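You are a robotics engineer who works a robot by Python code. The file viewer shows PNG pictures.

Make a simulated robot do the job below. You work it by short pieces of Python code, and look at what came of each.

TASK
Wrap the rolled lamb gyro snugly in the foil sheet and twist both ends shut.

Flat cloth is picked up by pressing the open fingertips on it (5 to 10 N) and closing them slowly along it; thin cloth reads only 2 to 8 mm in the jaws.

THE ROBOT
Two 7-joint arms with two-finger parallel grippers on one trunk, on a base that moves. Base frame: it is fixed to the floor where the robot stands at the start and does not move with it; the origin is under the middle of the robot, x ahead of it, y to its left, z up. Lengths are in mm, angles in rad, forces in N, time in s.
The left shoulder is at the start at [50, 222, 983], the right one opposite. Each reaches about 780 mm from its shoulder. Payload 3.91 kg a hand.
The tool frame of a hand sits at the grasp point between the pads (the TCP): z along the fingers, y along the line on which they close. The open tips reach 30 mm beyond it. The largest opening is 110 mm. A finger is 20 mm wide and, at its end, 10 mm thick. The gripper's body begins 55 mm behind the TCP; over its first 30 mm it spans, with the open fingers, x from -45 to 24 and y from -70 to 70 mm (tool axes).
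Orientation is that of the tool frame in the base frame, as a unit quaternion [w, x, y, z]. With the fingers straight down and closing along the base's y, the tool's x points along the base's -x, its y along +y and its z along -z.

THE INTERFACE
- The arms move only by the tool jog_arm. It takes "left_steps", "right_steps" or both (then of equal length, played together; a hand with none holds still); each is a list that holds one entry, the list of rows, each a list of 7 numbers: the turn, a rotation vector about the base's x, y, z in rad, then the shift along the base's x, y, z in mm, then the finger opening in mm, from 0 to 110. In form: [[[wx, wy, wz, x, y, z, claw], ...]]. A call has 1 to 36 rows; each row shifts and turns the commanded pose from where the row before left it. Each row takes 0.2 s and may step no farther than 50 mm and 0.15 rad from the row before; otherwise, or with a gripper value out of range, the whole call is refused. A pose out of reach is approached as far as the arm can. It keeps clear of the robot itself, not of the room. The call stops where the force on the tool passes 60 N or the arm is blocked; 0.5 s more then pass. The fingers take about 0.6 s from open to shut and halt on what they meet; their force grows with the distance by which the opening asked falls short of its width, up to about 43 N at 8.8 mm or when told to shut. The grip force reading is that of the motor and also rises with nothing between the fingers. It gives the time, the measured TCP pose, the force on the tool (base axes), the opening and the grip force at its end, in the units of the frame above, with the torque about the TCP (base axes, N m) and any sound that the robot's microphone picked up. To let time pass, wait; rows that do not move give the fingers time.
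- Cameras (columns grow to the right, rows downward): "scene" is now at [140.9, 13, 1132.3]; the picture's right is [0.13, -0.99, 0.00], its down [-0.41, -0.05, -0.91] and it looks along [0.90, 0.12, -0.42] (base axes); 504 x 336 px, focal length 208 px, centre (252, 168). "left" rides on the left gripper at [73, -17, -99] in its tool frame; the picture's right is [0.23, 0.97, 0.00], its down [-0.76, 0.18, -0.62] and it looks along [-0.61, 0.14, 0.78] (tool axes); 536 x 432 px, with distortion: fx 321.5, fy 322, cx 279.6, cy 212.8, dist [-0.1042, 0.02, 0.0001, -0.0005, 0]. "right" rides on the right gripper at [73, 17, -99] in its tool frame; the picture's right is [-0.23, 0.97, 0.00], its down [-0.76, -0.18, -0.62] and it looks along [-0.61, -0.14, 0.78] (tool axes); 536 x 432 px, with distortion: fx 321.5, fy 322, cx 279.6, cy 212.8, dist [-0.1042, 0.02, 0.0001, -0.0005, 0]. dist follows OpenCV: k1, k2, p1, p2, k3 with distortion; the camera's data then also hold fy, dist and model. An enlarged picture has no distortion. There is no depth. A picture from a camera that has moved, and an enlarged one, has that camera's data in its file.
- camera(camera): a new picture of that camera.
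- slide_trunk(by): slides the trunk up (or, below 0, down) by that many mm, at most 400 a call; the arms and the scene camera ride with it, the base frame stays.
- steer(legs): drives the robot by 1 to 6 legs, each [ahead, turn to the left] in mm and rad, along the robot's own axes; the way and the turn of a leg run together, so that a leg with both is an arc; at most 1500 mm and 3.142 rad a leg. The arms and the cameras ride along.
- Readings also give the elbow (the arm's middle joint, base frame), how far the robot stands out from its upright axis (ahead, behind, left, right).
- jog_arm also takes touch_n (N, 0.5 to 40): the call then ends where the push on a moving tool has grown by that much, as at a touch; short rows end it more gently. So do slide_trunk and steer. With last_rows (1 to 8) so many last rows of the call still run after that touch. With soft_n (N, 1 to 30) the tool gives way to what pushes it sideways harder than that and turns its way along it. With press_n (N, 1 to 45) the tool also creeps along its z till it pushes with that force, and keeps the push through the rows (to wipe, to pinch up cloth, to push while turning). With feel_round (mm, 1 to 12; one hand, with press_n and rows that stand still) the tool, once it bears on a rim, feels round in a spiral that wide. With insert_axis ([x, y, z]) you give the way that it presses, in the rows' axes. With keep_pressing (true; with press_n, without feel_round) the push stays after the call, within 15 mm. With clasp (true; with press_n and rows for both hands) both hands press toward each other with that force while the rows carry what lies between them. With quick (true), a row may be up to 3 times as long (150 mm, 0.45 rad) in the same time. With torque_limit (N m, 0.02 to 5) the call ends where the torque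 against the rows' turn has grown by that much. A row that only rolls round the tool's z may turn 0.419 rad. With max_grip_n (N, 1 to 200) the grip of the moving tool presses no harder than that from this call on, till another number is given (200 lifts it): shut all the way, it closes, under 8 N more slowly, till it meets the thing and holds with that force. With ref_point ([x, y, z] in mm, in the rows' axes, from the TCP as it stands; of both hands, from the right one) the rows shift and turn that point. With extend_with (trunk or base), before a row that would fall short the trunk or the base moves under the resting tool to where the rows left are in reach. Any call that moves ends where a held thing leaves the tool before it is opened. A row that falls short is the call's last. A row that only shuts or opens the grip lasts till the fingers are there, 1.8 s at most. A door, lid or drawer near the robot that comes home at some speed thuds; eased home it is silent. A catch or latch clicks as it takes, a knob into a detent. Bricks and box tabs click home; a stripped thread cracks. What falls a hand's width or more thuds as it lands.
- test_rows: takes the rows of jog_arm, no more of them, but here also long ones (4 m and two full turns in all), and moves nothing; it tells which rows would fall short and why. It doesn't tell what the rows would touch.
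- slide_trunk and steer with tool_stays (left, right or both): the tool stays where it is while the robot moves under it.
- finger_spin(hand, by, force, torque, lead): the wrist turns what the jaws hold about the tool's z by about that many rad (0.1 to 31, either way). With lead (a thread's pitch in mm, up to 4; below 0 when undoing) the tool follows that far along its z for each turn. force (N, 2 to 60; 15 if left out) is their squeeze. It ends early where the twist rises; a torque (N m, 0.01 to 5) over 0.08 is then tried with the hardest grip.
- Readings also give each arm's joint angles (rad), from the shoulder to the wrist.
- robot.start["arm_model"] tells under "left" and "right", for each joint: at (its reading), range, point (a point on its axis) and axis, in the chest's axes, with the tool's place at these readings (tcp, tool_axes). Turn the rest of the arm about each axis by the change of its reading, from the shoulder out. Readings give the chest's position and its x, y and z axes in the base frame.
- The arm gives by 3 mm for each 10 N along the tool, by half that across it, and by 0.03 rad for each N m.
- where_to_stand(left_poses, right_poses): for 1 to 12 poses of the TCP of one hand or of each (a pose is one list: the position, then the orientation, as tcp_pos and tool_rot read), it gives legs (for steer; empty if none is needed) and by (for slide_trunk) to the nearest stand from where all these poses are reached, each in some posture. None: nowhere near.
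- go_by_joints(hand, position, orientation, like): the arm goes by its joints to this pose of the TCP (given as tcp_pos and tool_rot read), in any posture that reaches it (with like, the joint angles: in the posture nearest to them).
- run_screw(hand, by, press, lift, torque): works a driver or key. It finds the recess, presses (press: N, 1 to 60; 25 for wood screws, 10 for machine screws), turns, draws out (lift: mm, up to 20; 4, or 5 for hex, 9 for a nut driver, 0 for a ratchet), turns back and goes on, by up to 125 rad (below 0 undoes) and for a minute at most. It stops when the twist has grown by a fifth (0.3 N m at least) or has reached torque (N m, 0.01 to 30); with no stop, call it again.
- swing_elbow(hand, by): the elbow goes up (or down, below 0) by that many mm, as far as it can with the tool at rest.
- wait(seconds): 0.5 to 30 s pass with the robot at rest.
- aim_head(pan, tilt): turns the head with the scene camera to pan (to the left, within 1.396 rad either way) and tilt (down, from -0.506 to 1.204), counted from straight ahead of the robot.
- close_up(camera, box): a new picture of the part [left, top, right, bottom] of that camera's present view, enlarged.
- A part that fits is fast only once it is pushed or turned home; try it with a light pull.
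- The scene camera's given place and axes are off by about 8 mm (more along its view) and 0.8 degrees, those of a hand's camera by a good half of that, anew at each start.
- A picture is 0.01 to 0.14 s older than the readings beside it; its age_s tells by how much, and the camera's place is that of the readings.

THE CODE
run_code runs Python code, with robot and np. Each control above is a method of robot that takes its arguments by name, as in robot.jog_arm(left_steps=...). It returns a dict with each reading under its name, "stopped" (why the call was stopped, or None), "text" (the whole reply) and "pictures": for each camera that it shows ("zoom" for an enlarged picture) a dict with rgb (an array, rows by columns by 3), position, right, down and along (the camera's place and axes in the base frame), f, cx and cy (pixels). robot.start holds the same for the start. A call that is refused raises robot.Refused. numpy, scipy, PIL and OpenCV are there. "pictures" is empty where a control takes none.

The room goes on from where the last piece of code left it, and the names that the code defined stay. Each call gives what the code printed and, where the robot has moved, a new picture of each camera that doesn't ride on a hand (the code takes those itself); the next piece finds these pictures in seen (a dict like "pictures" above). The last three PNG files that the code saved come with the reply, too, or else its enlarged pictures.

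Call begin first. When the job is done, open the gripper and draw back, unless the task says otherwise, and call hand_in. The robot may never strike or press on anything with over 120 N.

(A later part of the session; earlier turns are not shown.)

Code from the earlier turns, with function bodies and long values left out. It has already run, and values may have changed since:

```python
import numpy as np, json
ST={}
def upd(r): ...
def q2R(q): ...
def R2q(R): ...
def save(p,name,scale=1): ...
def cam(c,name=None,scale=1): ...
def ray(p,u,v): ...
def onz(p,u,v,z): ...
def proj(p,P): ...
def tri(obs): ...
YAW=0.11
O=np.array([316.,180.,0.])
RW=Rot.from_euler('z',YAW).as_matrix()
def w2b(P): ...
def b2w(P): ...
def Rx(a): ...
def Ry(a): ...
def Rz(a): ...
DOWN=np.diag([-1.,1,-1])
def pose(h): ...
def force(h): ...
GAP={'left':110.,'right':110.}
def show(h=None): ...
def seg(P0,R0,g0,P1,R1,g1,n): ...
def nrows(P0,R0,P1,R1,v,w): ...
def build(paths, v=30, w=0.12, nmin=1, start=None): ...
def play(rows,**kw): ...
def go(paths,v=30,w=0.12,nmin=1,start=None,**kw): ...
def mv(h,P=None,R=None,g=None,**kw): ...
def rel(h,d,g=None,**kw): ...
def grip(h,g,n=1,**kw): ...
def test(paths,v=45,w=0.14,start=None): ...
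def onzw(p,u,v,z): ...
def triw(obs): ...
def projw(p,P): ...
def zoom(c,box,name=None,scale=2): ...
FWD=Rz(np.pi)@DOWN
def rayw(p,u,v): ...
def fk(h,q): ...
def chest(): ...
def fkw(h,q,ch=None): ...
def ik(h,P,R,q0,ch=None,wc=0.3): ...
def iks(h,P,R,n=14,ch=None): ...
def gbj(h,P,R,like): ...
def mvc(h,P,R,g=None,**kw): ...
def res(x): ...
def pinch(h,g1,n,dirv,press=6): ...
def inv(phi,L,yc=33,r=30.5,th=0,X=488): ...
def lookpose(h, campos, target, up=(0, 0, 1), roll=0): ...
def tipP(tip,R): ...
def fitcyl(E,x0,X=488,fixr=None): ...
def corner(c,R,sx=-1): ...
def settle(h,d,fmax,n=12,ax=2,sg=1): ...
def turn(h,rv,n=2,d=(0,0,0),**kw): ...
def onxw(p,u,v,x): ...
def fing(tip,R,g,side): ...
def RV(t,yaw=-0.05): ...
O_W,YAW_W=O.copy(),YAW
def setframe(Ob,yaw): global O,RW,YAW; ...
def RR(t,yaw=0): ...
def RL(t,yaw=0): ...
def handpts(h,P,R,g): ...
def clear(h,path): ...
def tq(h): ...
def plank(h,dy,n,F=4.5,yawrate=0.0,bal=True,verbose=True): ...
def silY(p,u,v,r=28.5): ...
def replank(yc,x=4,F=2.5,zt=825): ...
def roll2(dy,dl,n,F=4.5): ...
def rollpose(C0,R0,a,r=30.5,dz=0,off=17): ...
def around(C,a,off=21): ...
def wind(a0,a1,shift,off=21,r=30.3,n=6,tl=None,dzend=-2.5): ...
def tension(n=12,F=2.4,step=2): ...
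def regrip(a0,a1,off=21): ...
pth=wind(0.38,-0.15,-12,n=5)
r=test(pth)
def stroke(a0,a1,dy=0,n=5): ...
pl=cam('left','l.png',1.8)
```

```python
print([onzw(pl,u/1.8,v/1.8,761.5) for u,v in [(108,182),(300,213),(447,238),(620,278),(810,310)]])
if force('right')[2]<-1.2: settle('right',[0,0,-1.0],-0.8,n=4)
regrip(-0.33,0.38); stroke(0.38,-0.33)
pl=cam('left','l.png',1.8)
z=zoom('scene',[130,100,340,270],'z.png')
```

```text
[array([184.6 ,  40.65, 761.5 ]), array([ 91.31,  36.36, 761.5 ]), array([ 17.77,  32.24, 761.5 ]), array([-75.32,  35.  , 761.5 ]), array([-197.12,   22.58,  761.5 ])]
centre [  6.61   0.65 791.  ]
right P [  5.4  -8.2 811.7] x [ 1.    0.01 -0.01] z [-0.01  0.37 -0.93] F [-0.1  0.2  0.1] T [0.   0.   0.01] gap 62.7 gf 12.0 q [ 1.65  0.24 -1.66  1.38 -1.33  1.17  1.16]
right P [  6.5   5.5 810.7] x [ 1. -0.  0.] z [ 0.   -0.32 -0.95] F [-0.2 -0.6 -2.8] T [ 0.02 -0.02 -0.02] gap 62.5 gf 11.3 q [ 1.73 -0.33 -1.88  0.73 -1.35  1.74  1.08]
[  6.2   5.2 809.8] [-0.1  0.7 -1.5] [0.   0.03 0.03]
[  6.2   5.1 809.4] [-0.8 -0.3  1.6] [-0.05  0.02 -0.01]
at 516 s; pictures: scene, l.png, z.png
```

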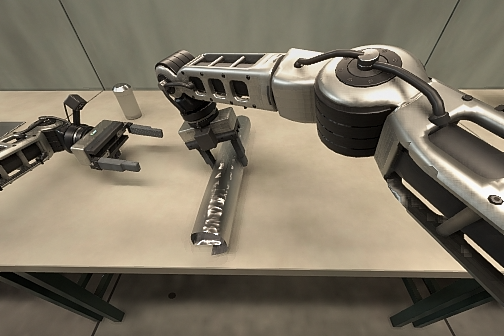

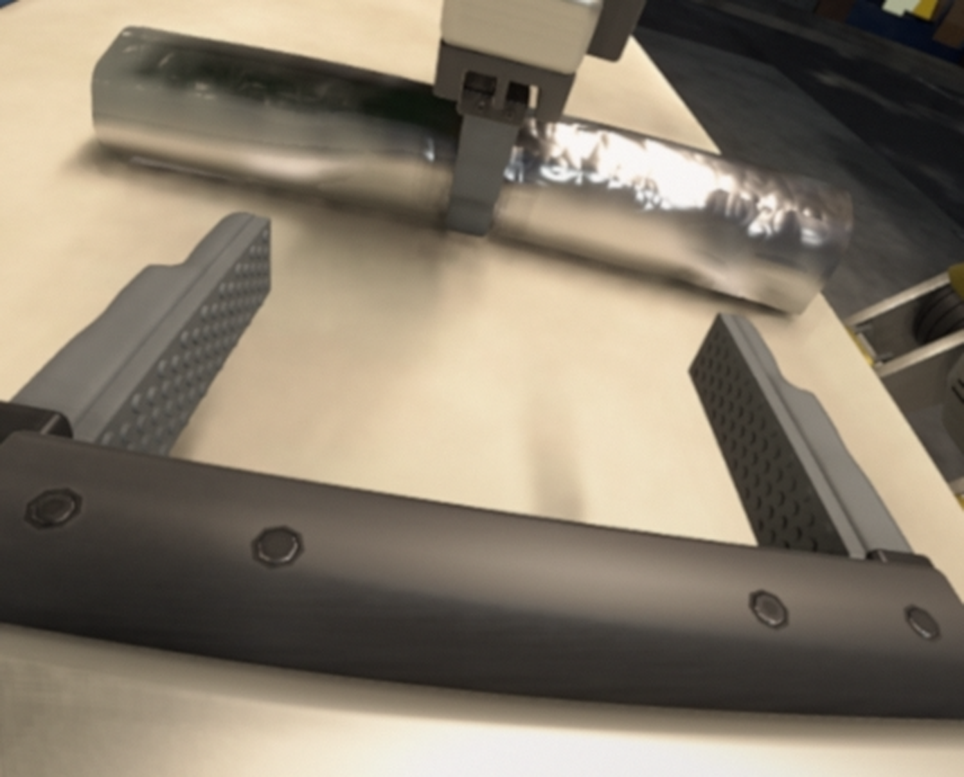

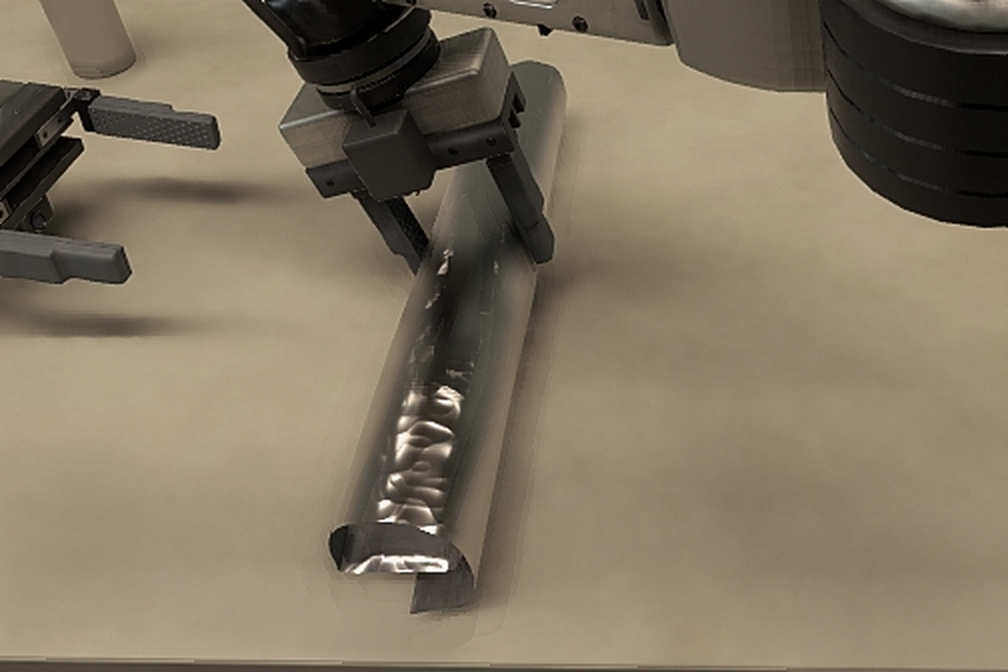

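```python
P,R=pose('right'); C=P+21*R[:,2]; C[2]=791
GAP['right']=62; grip('right',72,n=3)
go({'right':[(*around(C,-0.2,26),76),(*around(C,0,45),80),(*around(C,0,90),80),([5,-160,920],FWD,80)]},v=8,w=0.08)
go({'left':[([0,140,900],RL(0.9),110),([-10,-10,930],RL(0.65),110)]},v=20); show('left')
plT=cam('left','l.png',1.8)
z=zoom('scene',[130,100,340,270],'z.png')
```

```text
left P [ -9.9 -10.7 931.5] x [ 0.01 -0.8   0.6 ] z [-0.01 -0.6  -0.8 ] F [-0.1 -0.1 -0.3] T [-0.04  0.   -0.02] gap 110.0 gf 0.1 q [ 1.68  0.61 -1.38  1.55 -1.08  1.31 -0.68]
at 527 s; pictures: scene, l.png, z.png
```

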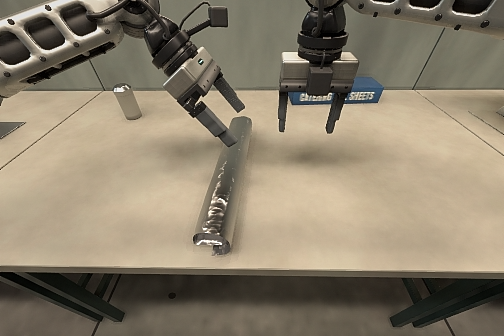

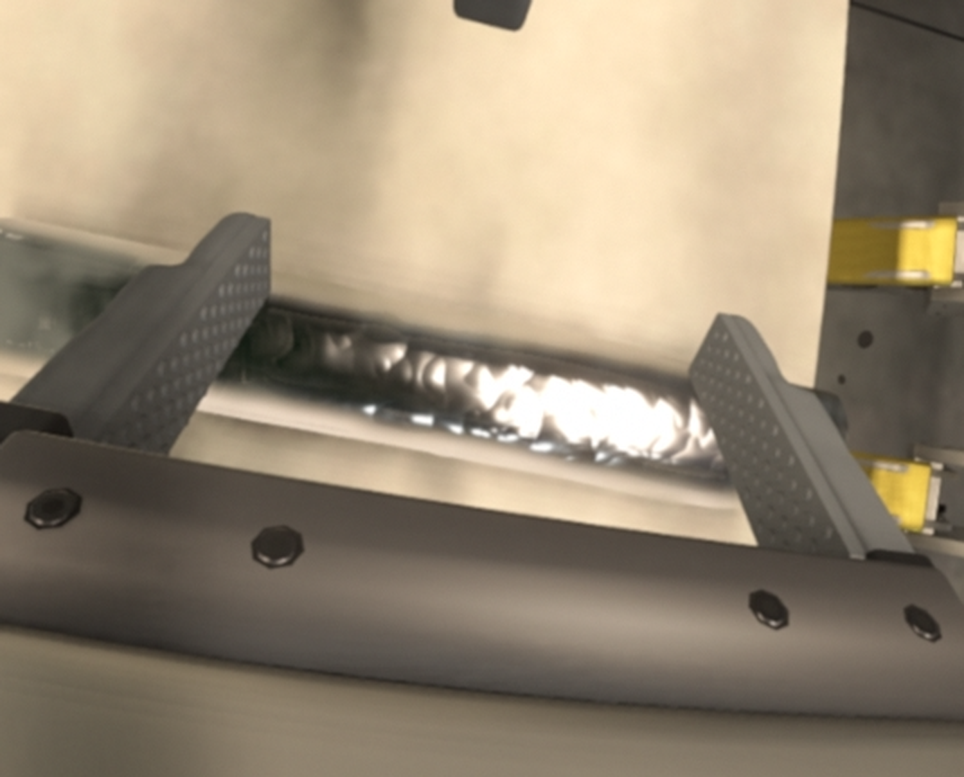

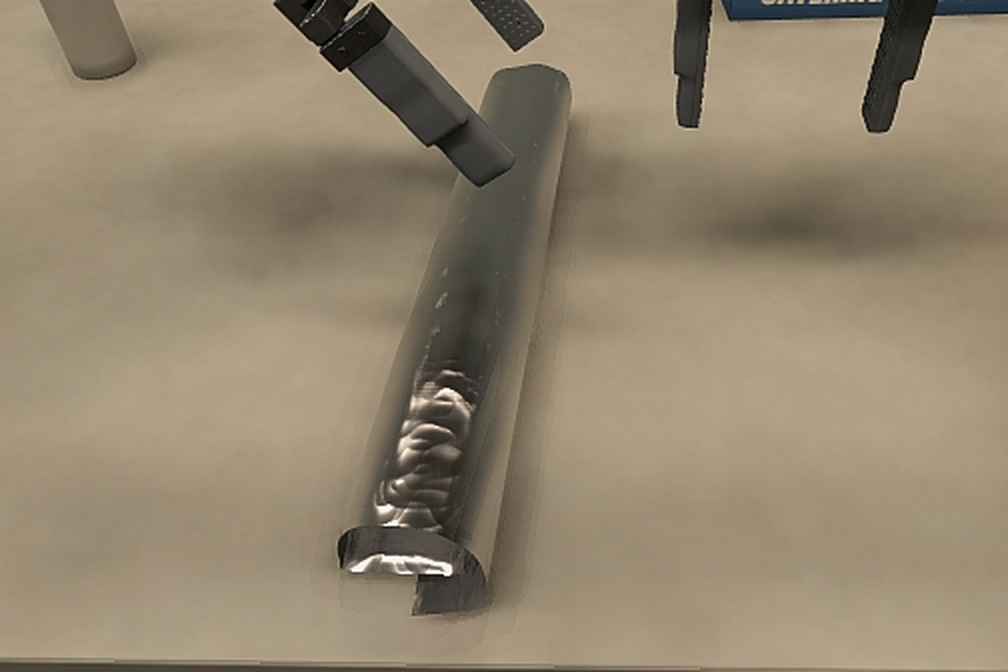

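```python
for a,b in [((290,255),(262,424)),((440,278),(420,451)),((600,315),(580,482)),((690,335),(700,505))]:
    A,B=onzw(plT,a[0]/1.8,a[1]/1.8,790),onzw(plT,b[0]/1.8,b[1]/1.8,790); print(A[:2],B[:2],round(B[1]-A[1],1))
zl=zoom('left',[110,110,430,310],'l.png',1.8)
go({'left':[([0,200,900],RL(1.0),110)]},v=25)
Rv=Ry(-0.55)@DOWN
pth={'right':[([-100,-120,920],Rz(np.pi/2)@FWD,110),([-150,-40,900],DOWN,110),([-150,0,865],Rv,110)]}
print(clear('right',pth['right'])); test(pth)
```

```text
[ 71.74 -44.04] [70.78 32.13] 76.2
[  4.5  -46.99] [-0.73 32.27] 79.3
[-72.73 -45.23] [-78.26  34.79] 80.0
[-119.86  -44.87] [-142.48   37.2 ] 82.1
[130.0, 110.0, 74.2]
every row is in reach
at 529 s; pictures: scene, l.png
```

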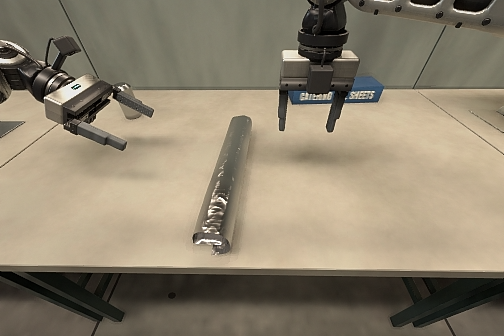

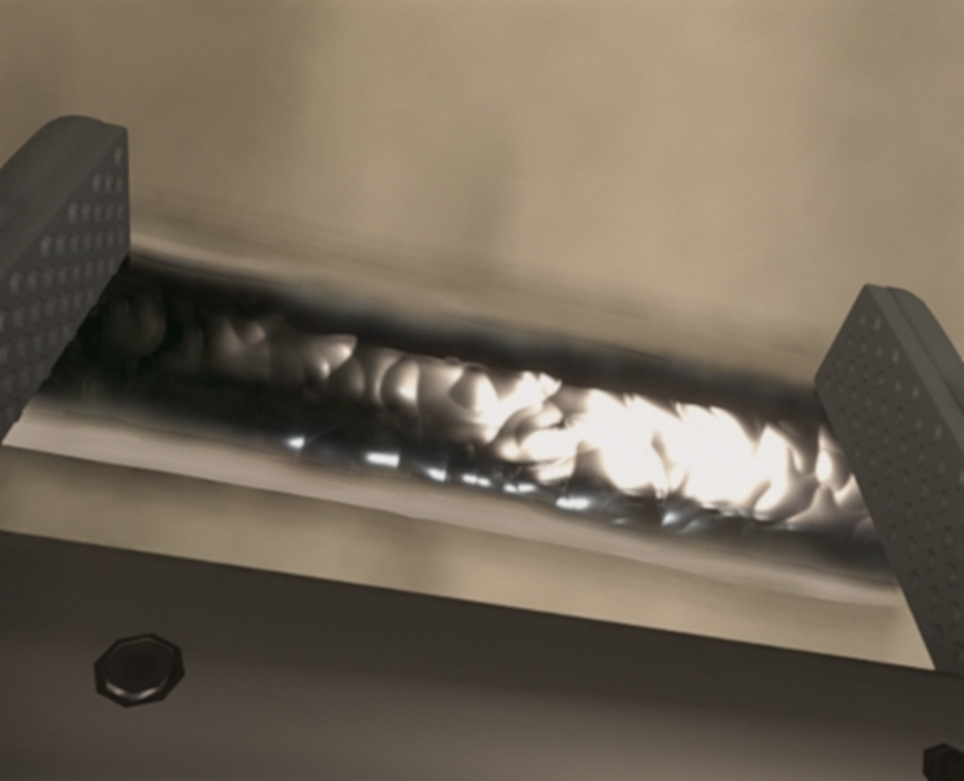

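```python
LH=Ry(0.025)@RL(1.55)
go({'left':[(corner([2,60,870],LH),LH,110),(corner([2,-47,845],LH),LH,110),(corner([2,-47,835],LH),LH,110)]},v=15)
mvc('left',corner([2,-47,828],LH),LH,110,v=3)
settle('left',[0,0,-1.3],2.5)
plank('left',6,7,F=5)
z=zoom('scene',[130,100,340,270],'z0.png')
plank('left',6,7,F=5)
show('left')
pl=cam('left','l.png',1.5)
z=zoom('scene',[130,100,340,270],'z.png')
```

```text
[  2.6 -18.2 838.1] [ 0.7 -0.1  0. ] [ 0.04  0.05 -0.01]
[  2.9 -17.9 836.2] [ 0.8 -0.   0.5] [-0.01  0.    0.04]
[  2.8 -19.6 834.5] [ 0.3 -0.3 -0.4] [ 0.03 -0.   -0.02]
[  2.5 -17.6 833.8] [ 0.8 -0.   0.2] [ 0.01 -0.    0.02]
[  3.4 -17.8 833.4] [ 0.5  0.8 -0.8] [0. 0. 0.]
[  3.4 -18.9 832.4] [ 0.3 -0.4  2.6] [ 0.05 -0.12  0.03]
[  2.6 -12.8 831.7] [ 0.4 -1.1  3.7] [ 0.02 -0.02  0.  ]
[  2.9  -7.9 832.9] [ 1.2 -1.   6.8] [ 0.03  0.01 -0.04]
[  3.    0.7 833.4] [1.2 1.  5.3] [ 0.03  0.01 -0.04]
[  2.2   5.9 833.6] [ 0.7 -0.   6.7] [ 0.05 -0.   -0.05]
[  2.8  11.7 833.6] [0.5 0.5 4.1] [ 0.01 -0.11  0.02]
[  2.5  17.5 832.5] [ 0.5 -0.   2.4] [-0.   -0.06  0.02]
[  2.9  23.  831.7] [ 0.5 -0.6  4.3] [-0.08 -0.01 -0.01]
[  2.8  29.6 833.5] [ 0.7 -1.8  6.9] [-0.11  0.07  0.01]
[  3.1  35.2 833.1] [ 1.4 -0.3  7.9] [-0.15  0.05 -0.02]
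[  2.5  40.7 833.3] [0.8 0.3 4.3] [-0.04  0.   -0.03]
[  3.1  47.1 833.3] [-0.2  0.2  4.4] [-0.04  0.01  0.02]
[  2.   53.4 831.5] [1.3 0.8 4.4] [-0.07 -0.02 -0.04]
[  1.9  58.4 831.8] [-0.3 -1.3  4.3] [-0.09  0.01  0.02]
[  1.7  64.9 833.1] [-0.5 -1.5  5.9] [-0.17  0.05  0.03]
left P [  1.7  64.9 833.1] x [ 0.02 -0.01  1.  ] z [ 0.   -1.   -0.01] F [-0.5 -1.5  5.9] T [-0.17  0.05  0.03] gap 110.0 gf 0.1 q [ 0.98  0.8  -1.12  1.35 -0.37  1.17 -1.64]
at 553 s; pictures: scene, z0.png, l.png, z.png
```

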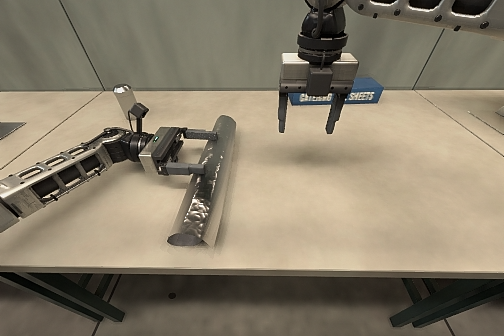

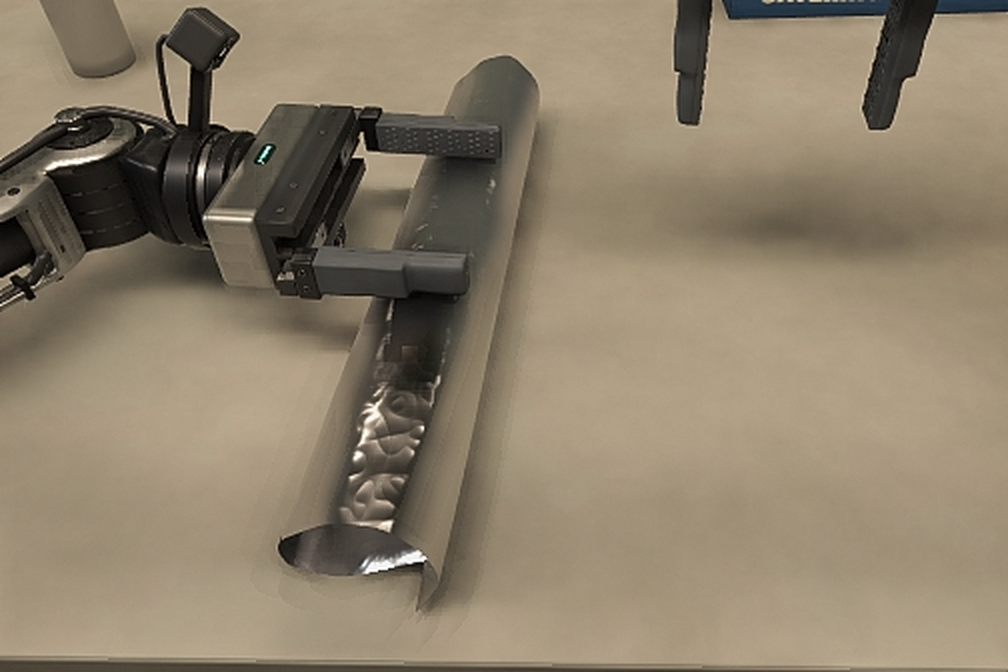

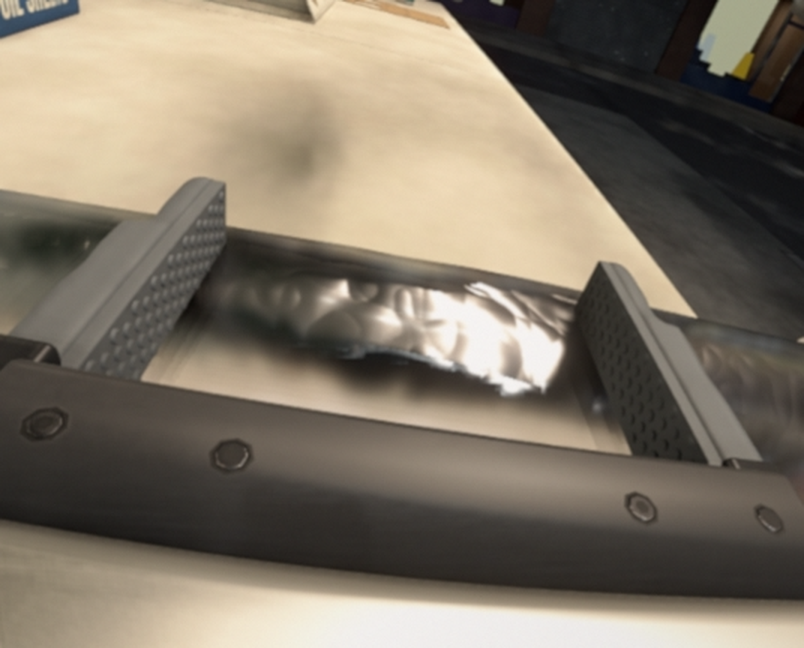

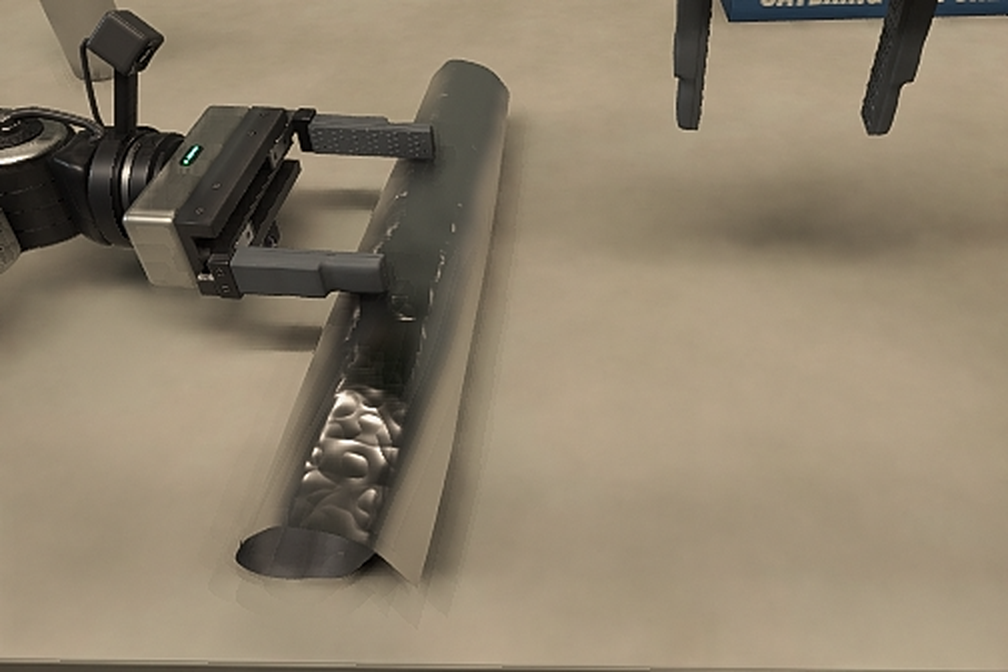

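```python
go({'right':[([0,0,910],FWD,70)]},v=20)
mvc('right',[0,40,870],FWD,70,v=10); show('right')
pr=cam('right','r.png',1.8)
```

```text
right P [  0.   39.6 869.7] x [ 1.   -0.01  0.  ] z [ 0.  0. -1.] F [-0.4 -0.1  0.1] T [-0.01  0.02  0.01] gap 71.0 gf 0.1 q [ 1.82 -0.19 -1.7   0.89 -1.27  1.59  1.14]
at 557 s; pictures: scene, r.png
```

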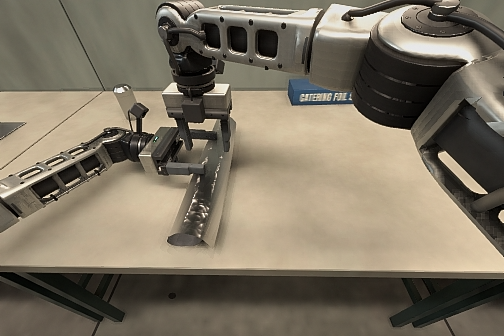

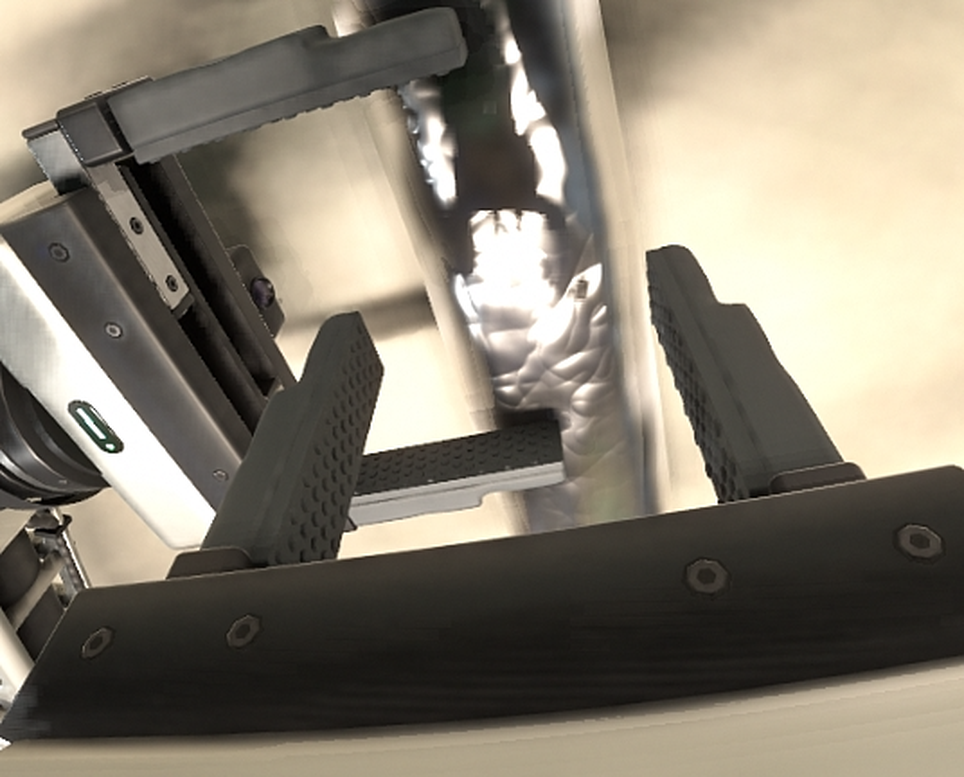

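```python
print('left side',[onzw(pr,u/1.8,v/1.8,795)[:2] for u,v in [(375,130),(420,260),(465,410),(505,530)]])
print('right side',[onzw(pr,u/1.8,v/1.8,783)[:2] for u,v in [(603,30),(628,190),(655,370),(668,500)]])
```

```text
left side [array([38.84, 69.42]), array([-4.01, 69.84]), array([-70.45,  73.38]), array([-149.09,   75.9 ])]
right side [array([47.53, -0.  ]), array([-1.15, -1.16]), array([-77.95,  -3.72]), array([-161.12,   -4.3 ])]
at 557 s; pictures: none, as the robot has not moved
```

```python
mvc('right',[-1,38.5,845],FWD,68,v=6)
mv('right',[-1,38.5,804],FWD,66,v=2); show('right')
grip('right',45,n=3,max_grip_n=16); grip('right',45,n=5); show()
rel('left',[0,0,6],v=3)
go({'left':[([0,200,860],RL(1.4),110)]},v=15)
pr=cam('right','r.png',1.5)
z=zoom('scene',[130,100,340,270],'z.png')
```

```text
right P [ -2.3  38.9 805.8] x [1. 0. 0.] z [ 0.  0. -1.] F [-0.2 -0.5 -0.1] T [ 0.    0.01 -0.01] gap 67.1 gf 0.1 q [ 1.71 -0.17 -1.76  0.96 -1.33  1.47  1.18]
left P [  3.4  64.6 833.7] x [ 0.02 -0.01  1.  ] z [-0.   -1.   -0.01] F [-0.1 -1.   5.1] T [-0.18 -0.    0.  ] gap 110.0 gf 0.1 q [ 0.98  0.8  -1.11  1.34 -0.37  1.18 -1.64]
right P [ -2.3  38.9 805.7] x [ 1.  0. -0.] z [-0.  0. -1.] F [ 1.  -0.3 -1.1] T [ 0.03 -0.03 -0.01] gap 62.7 gf 12.7 q [ 1.71 -0.17 -1.76  0.96 -1.33  1.48  1.17]
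at 570 s; pictures: scene, r.png, z.png
```

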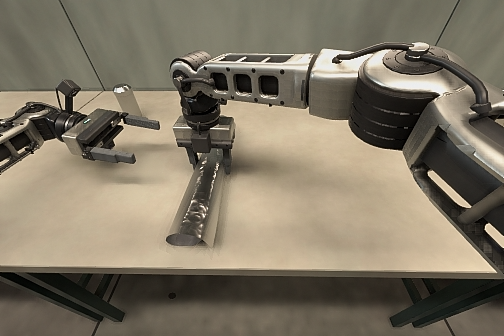

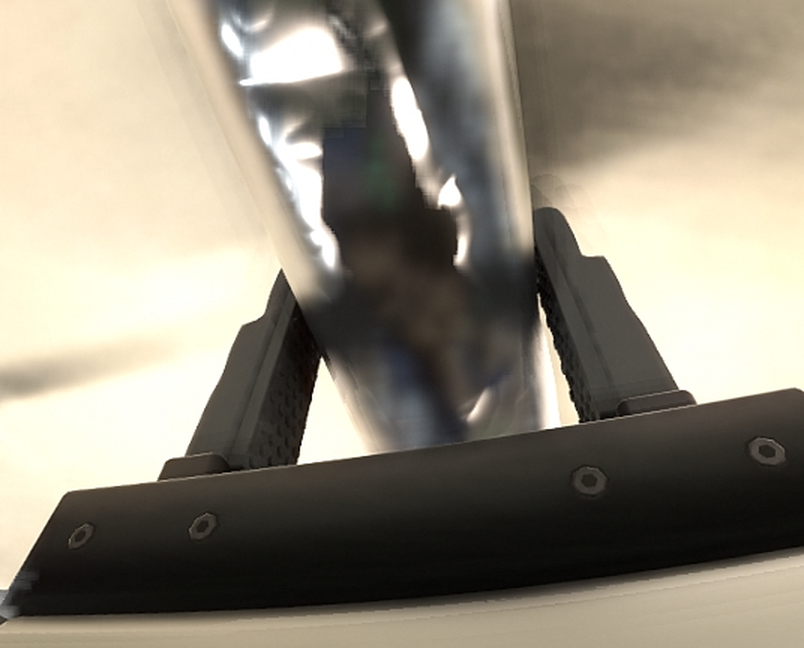

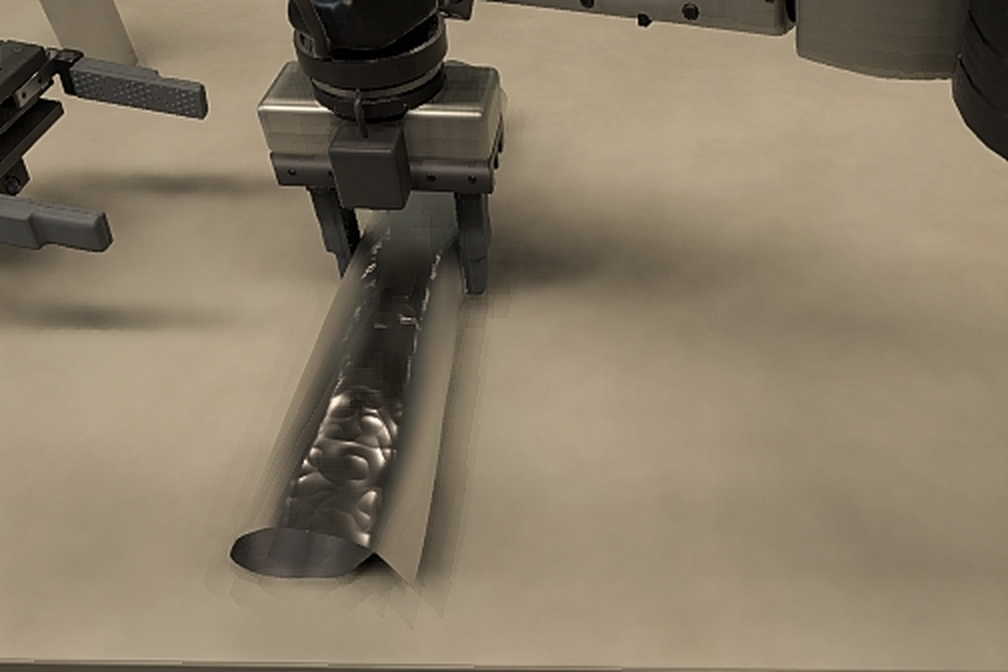

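```python
O_S,YAW_S=O.copy(),YAW
setframe(O_W,YAW_W); show()
HN=Rz(-np.pi/2)@FWD; HF=Rz(np.pi/2)@FWD
HP=np.array([440,-100,920.])
P,R=pose('right')
test({'right':[(P+[0,0,80],R,45),(HP,FWD,45),(HP,HN,45)]})
test({'right':[(P+[0,0,80],R,45),(HP,FWD,45),(HP,HF,45)]})
LZ=RL(np.pi/2)
for a in (-4.4,-3,-1.5,0,1.2):
    q,e,m=ik('left',np.array([440,100,905.]),LZ@Rz(a),np.array([1.1,0.9,-1.1,1.4,-0.4,1.1,-1.64-a])); print(a,q.round(2),round(e,1),round(m,2))
```

```text
left P [494.2 258.9 860.8] x [-0.01 -0.17  0.99] z [-0.07 -0.98 -0.17] F [ 0.2 -0.2 -0.1] T [ 0.02 -0.   -0.02] gap 110.0 gf 0.0 q [ 1.1   0.96 -1.08  1.13 -0.45  1.53 -1.59]
right P [481.4  98.6 805.7] x [ 1.   -0.06 -0.  ] z [-0.  0. -1.] F [-0.5 -0.   0. ] T [-0.02 -0.01  0.02] gap 62.7 gf 13.2 q [ 1.71 -0.17 -1.76  0.96 -1.33  1.48  1.17]
every row is in reach
every row is in reach
-4.4 [ 1.57  1.01 -1.83  1.76  0.18  0.85  2.49] 0.0 0.51
-3 [ 1.05  0.98 -1.14  1.76 -0.31  0.87  1.48] 0.0 0.76
-1.5 [ 0.9   0.93 -0.92  1.75 -0.48  0.91  0.11] 0.0 0.76
0 [ 0.8   0.88 -0.78  1.76 -0.6   0.95 -1.31] 0.0 0.76
1.2 [ 0.55  0.57 -0.3   1.76 -1.03  1.22 -2.22] 0.0 0.76
at 570 s; pictures: scene
```

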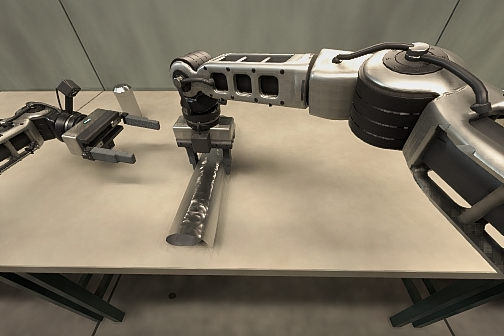

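```python
go({'left':[([450,290,900],LZ,110)]},v=25)
P,R=pose('right')
go({'right':[(P+[0,0,40],R,45)]},v=6); upd(robot.wait(seconds=0.5)); show('right')
go({'right':[(HP,FWD,45),(HP,HF,45)]},v=15,w=0.08)
mvc('right',HP,HF,45); show('right')
go({'left':[([440,190,900],LZ,110)]},v=20); show('left')
pl=cam('left','l.png',1.8)
upd(robot.aim_head(pan=0.0,tilt=0.6))
z=zoom('scene',[100,70,460,310],'z.png')
```

```text
right P [483.   99.5 844.9] x [ 1.   -0.06 -0.01] z [-0.01  0.   -1.  ] F [ 0.3  0.5 -3.1] T [ 0.02 -0.02 -0.03] gap 62.7 gf 13.1 q [ 1.78 -0.18 -1.72  0.93 -1.29  1.55  1.15]
right P [439.4 -99.8 920. ] x [-0.  1.  0.] z [ 0.01  0.   -1.  ] F [-0.5 -0.2 -2.6] T [0. 0. 0.] gap 62.3 gf 12.8 q [ 1.86  0.52 -1.54  1.65 -1.31  1.72 -0.42]
left P [440.5 190.7 898.8] x [0. 0. 1.] z [ 0.01 -1.    0.  ] F [ 0.7 -0.7 -0.3] T [0.01 0.04 0.01] gap 110.0 gf 0.1 q [ 0.95  1.14 -1.03  1.65 -0.24  1.13 -1.59]
at 585 s; pictures: scene, l.png, z.png
```

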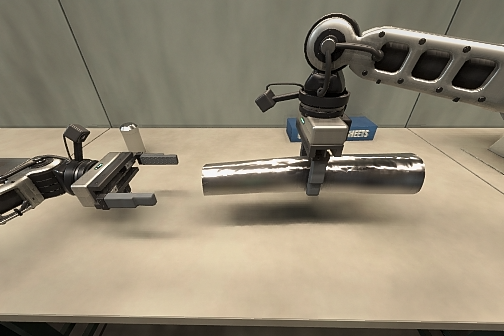

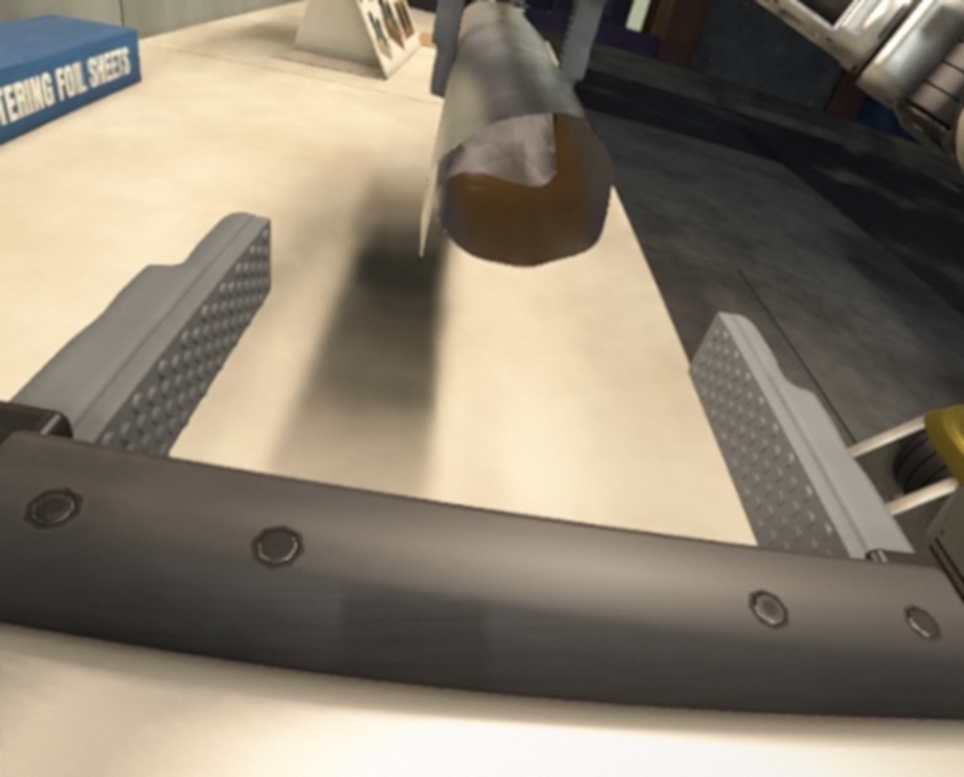

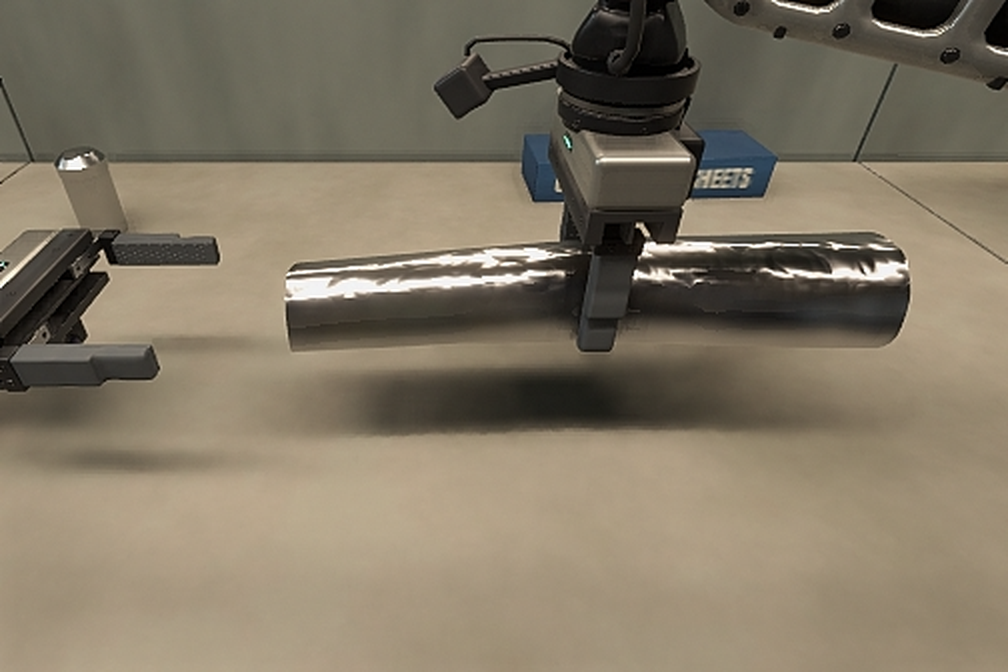

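```python
plA=pl; zA=z
go({'left':[([440,190,860],LZ,110)]},v=20); show('left')
plB=cam('left','l.png',1.8)
print('scene',onxw(zA,288/2,306/2,440),onxw(zA,908/2,288/2,440),onxw(zA,595/2,352/2,403))
print(triw([(plA,525/1.8,190/1.8),(zA,289/2,306/2)]))
```

```text
left P [437.8 191.  860.1] x [-0. -0.  1.] z [-0. -1. -0.] F [0. 1. 0.] T [ 0.02 -0.03 -0.01] gap 110.0 gf 0.1 q [ 0.88  1.11 -1.04  1.6  -0.25  1.14 -1.68]
scene [440.    91.48 882.15] [ 440.   -307.79  896.89] [ 403.   -101.96  875.38]
(array([427.97,  84.07, 899.  ]), array([6.4, 6.4]))
at 586 s; pictures: scene, l.png
```

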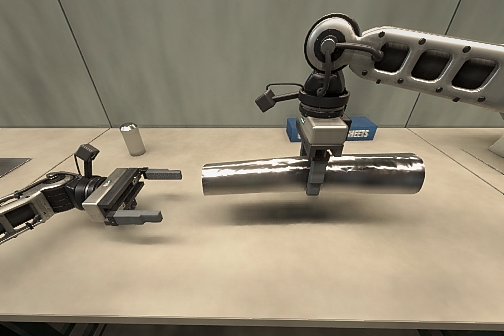

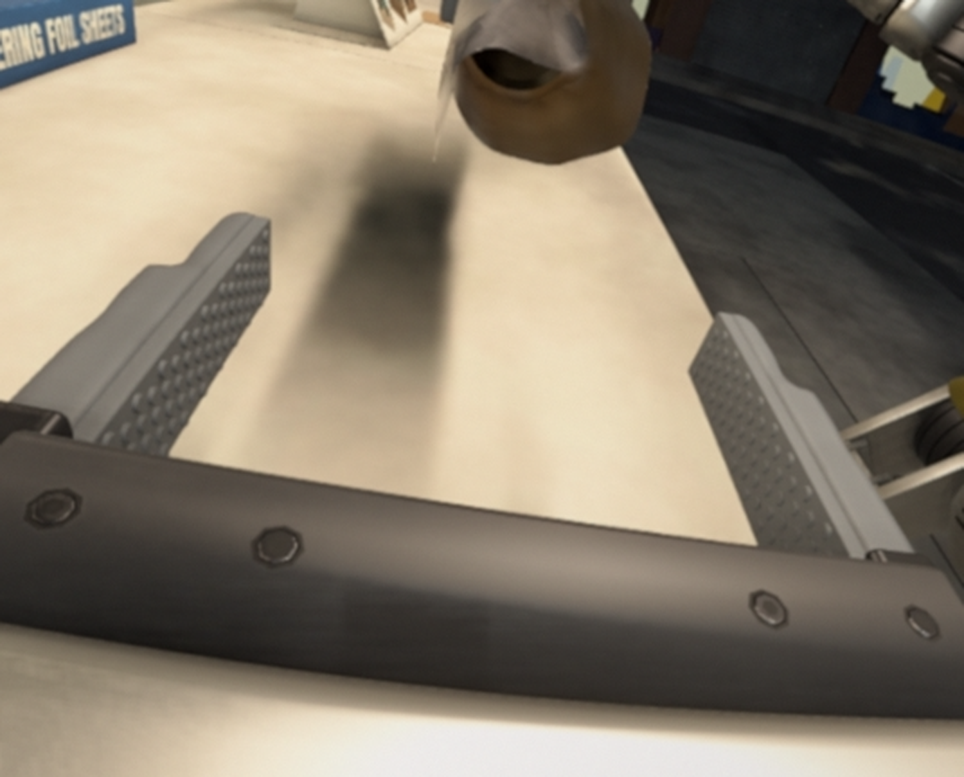

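```python
print('bottom',triw([(plA,525/1.8,265/1.8),(plB,552/1.8,163/1.8)]))
print('flap',triw([(plA,422/1.8,257/1.8),(plB,434/1.8,162/1.8)]))
print('side',triw([(plA,611/1.8,185/1.8),(plB,651/1.8,55/1.8)]))
print('inner corner',triw([(plA,553/1.8,176/1.8),(plB,584/1.8,62/1.8)]))
def onyw(p,u,v,y):
    o,d=rayw(p,u,v); return o+d*(y-o[1])/d[1]
for y in (85,92): print([onyw(plA,u/1.8,v/1.8,y).round(0) for u,v in [(525,265),(611,185),(440,190),(540,113)]])
```

```text
bottom (array([425.96,  94.  , 879.46]), array([0.2, 0.2]))
flap (array([465.43,  75.88, 864.68]), array([0., 0.]))
side (array([408.54, 107.91, 920.5 ]), array([0.2, 0.2]))
inner corner (array([422.93,  80.98, 910.63]), array([0.3, 0.3]))
[array([425.,  85., 875.]), array([402.,  85., 914.]), array([463.,  85., 897.]), array([434.,  85., 932.])]
[array([426.,  92., 879.]), array([404.,  92., 916.]), array([462.,  92., 900.]), array([435.,  92., 933.])]
at 586 s; pictures: none, as the robot has not moved
```

```python
go({'left':[([437,170,905],LZ,100)]},v=15)
mvc('left',[437,94,905],LZ,100,v=8); show('left')
pl=cam('left','l0.png',1.5)
go({'left':[([437,93,905],LZ,40)]},nmin=8)
go({'left':[([437,90,905],LZ,0)]},nmin=10)
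grip('left',0,n=4); show()
pl=cam('left','l.png',1.5)
z=zoom('scene',[150,110,360,250],'z.png')
```

```text
left P [437.1  94.7 906. ] x [-0. -0.  1.] z [ 0. -1. -0.] F [ 0.3 -0.  -0.5] T [-0.01  0.02  0.  ] gap 100.1 gf 0.1 q [ 1.03  0.98 -1.11  1.78 -0.34  0.84 -1.49]
left P [436.   88.8 904.5] x [0. 0. 1.] z [ 0. -1.  0.] F [ 0.2 -0.1 -0.4] T [ 0.01 -0.02  0.02] gap 2.0 gf 6.4 q [ 1.02  0.97 -1.11  1.79 -0.35  0.83 -1.49]
right P [439.8 -99.9 920.2] x [-0.  1.  0.] z [ 0.01  0.   -1.  ] F [-0.  -0.2 -3.2] T [-0.01  0.02  0.  ] gap 62.3 gf 13.1 q [ 1.86  0.52 -1.54  1.65 -1.3   1.73 -0.42]
at 596 s; pictures: scene, l0.png, l.png, z.png
```

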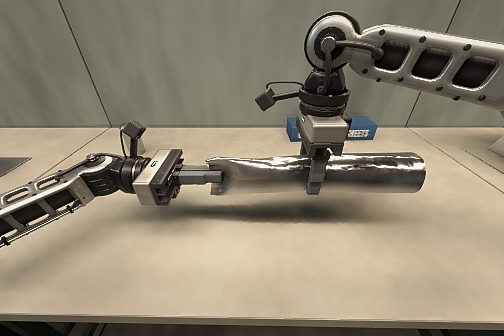

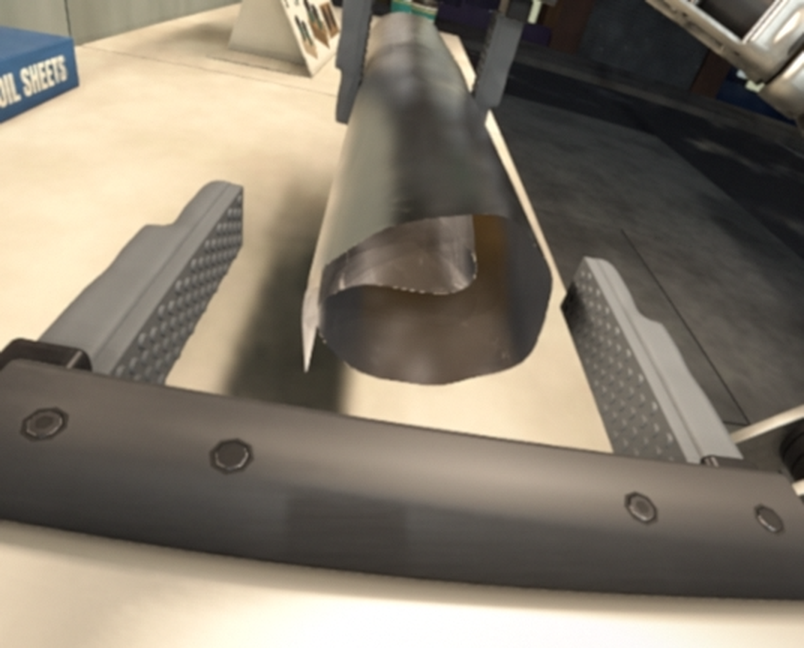

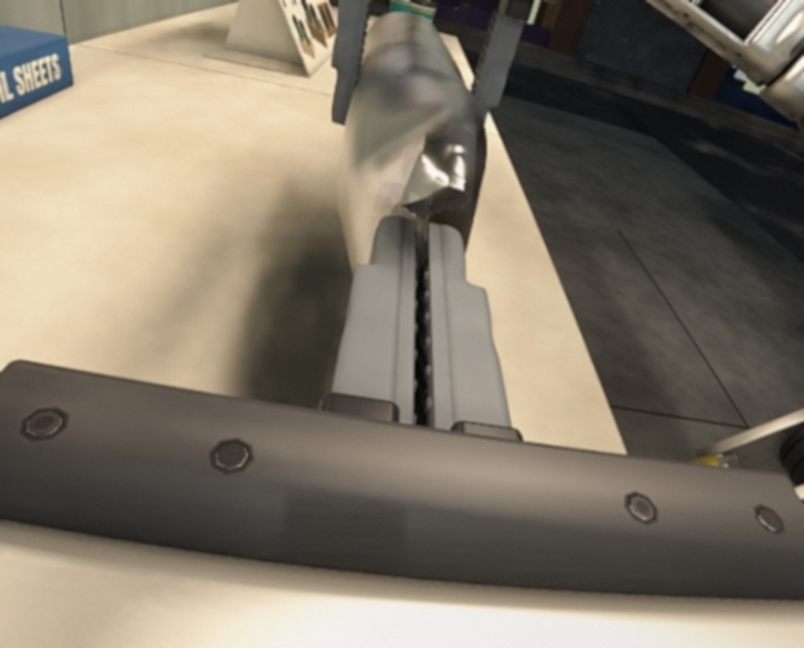

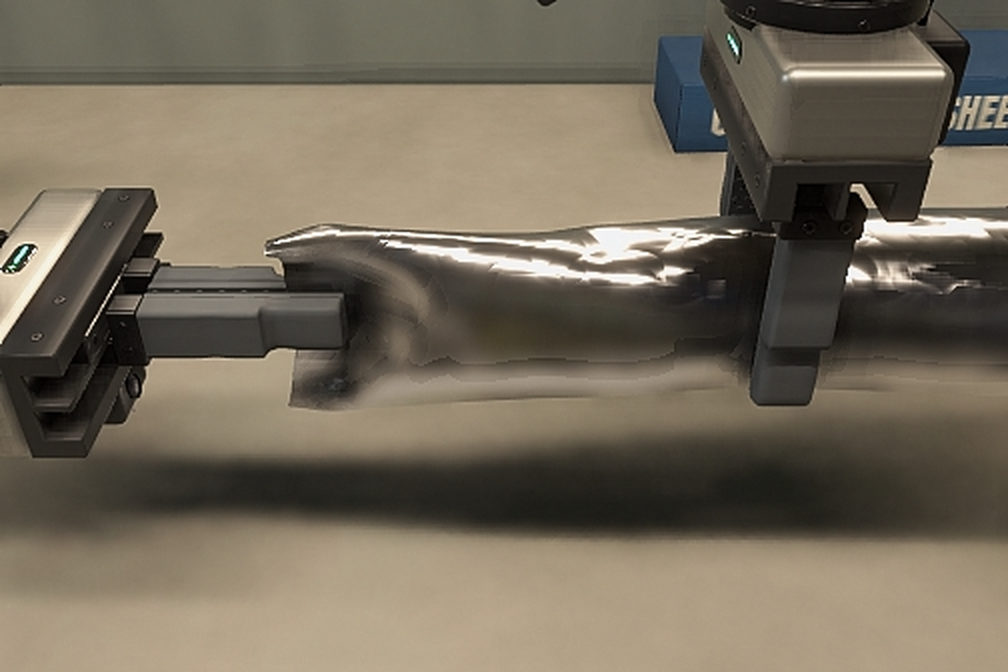

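```python
print(repr(GAP))
GAP['left']=0.0
r=play({'left':[[0,0,0,0,0,0,0.0]]*5},max_grip_n=200); show()
```

```text
{'left': 0.0, 'right': 45.0}
left P [436.   88.8 904.4] x [0. 0. 1.] z [ 0. -1.  0.] F [0.1 0.7 0.1] T [-0.01  0.    0.05] gap 2.0 gf 6.2 q [ 1.02  0.97 -1.11  1.79 -0.35  0.83 -1.49]
right P [439.8 -99.9 920.2] x [-0.  1.  0.] z [ 0.01  0.   -1.  ] F [-0.4  0.2 -3.1] T [ 0.    0.   -0.01] gap 62.3 gf 13.1 q [ 1.86  0.52 -1.54  1.65 -1.3   1.73 -0.42]
at 597 s; pictures: scene
```

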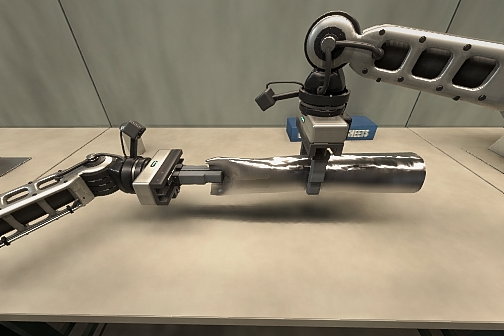

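```python
grip('left',7); r=play({'left':[[0,0,0,0,0,0,0.0]]*4}); show('left')
```

```text
left P [436.4  88.9 905. ] x [-0.01  0.    1.  ] z [ 0. -1.  0.] F [ 1.  -0.6 -1. ] T [-0.01  0.    0.01] gap 1.6 gf 40.6 q [ 1.02  0.97 -1.11  1.79 -0.35  0.83 -1.5 ]
at 599 s; pictures: scene
```

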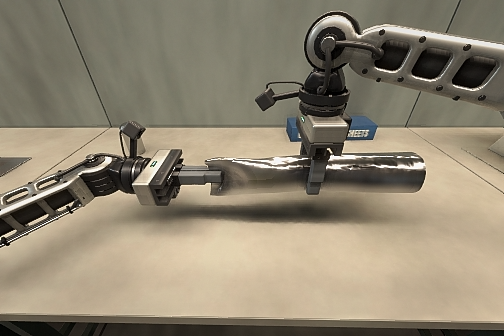

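```python
TW={'a':0.0}
def twist(sg,n,da=0.22,T=2.5,feed=0.7,tmax=0.45):
    for i in range(n):
        ten=0.5*(force('right')[1]-force('left')[1])
        dy=-float(np.clip(feed+(ten-T)*0.45,-0.3,3.0))
        row=[*(RW@np.array([0,sg*da/2,0])),*(RW@np.array([0,dy/2,0])),0.0]
        r=play({'left':[row,row]+[[0,0,0,0,0,0,0.0]]*3}); TW['a']+=da
        print(round(TW['a'],2),pose('left')[0].round(1),'FL',force('left').round(1),'TL',tq('left').round(2),'FR',force('right').round(1),'TR',tq('right').round(2),ST['left_finger_gap'],ST['left_joint angles'][6],[l for l in r['text'].split('\n') if 'sound' in l or 'short' in l])
        if r['stopped'] or abs(tq('left')[1])>tmax or ten>12: break
twist(1,7)
pl=cam('left','l.png',1.5)
z=zoom('scene',[150,110,360,250],'z.png')
```

```text
0.22 [436.5  88.4 905.4] FL [-0.2  0.  -0.3] TL [ 0.04 -0.04 -0.01] FR [-0.4  0.9 -2.4] TR [-0.02  0.07  0.  ] 1.6 -1.293 []
0.44 [436.7  89.2 905.2] FL [-0.5 -0.7 -0.4] TL [ 0.01 -0.05  0.03] FR [-0.5  1.  -2.9] TR [ 0.    0.01 -0.03] 1.6 -1.121 []
0.66 [435.9  88.1 905.2] FL [ 0.2 -2.1 -0.3] TL [-0.   -0.04 -0.01] FR [ 0.1  2.1 -3.3] TR [0.   0.   0.03] 1.6 -0.927 []
0.88 [436.3  87.6 904.2] FL [-0.6 -1.2  0.4] TL [ 0.02 -0.06  0.03] FR [ 0.   2.  -4.1] TR [-0.01  0.03  0.01] 1.6 -0.728 []
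1.1 [434.9  87.4 904.1] FL [ 0.7 -3.   0.7] TL [-0.   -0.04  0.05] FR [-0.   2.7 -3.3] TR [0.05 0.01 0.04] 1.6 -0.536 []
1.32 [434.   86.7 905.5] FL [ 0.4 -3.2 -0.1] TL [ 0.04 -0.03  0.04] FR [ 0.8  2.5 -3.7] TR [0.01 0.06 0.02] 1.6 -0.361 []
1.54 [436.2  85.7 904.6] FL [ 0.9 -1.8  0.9] TL [-0.01 -0.05 -0.03] FR [-0.5  2.5 -2.8] TR [-0.01  0.01 -0.03] 1.6 -0.169 []
at 607 s; pictures: scene, l.png, z.png
```

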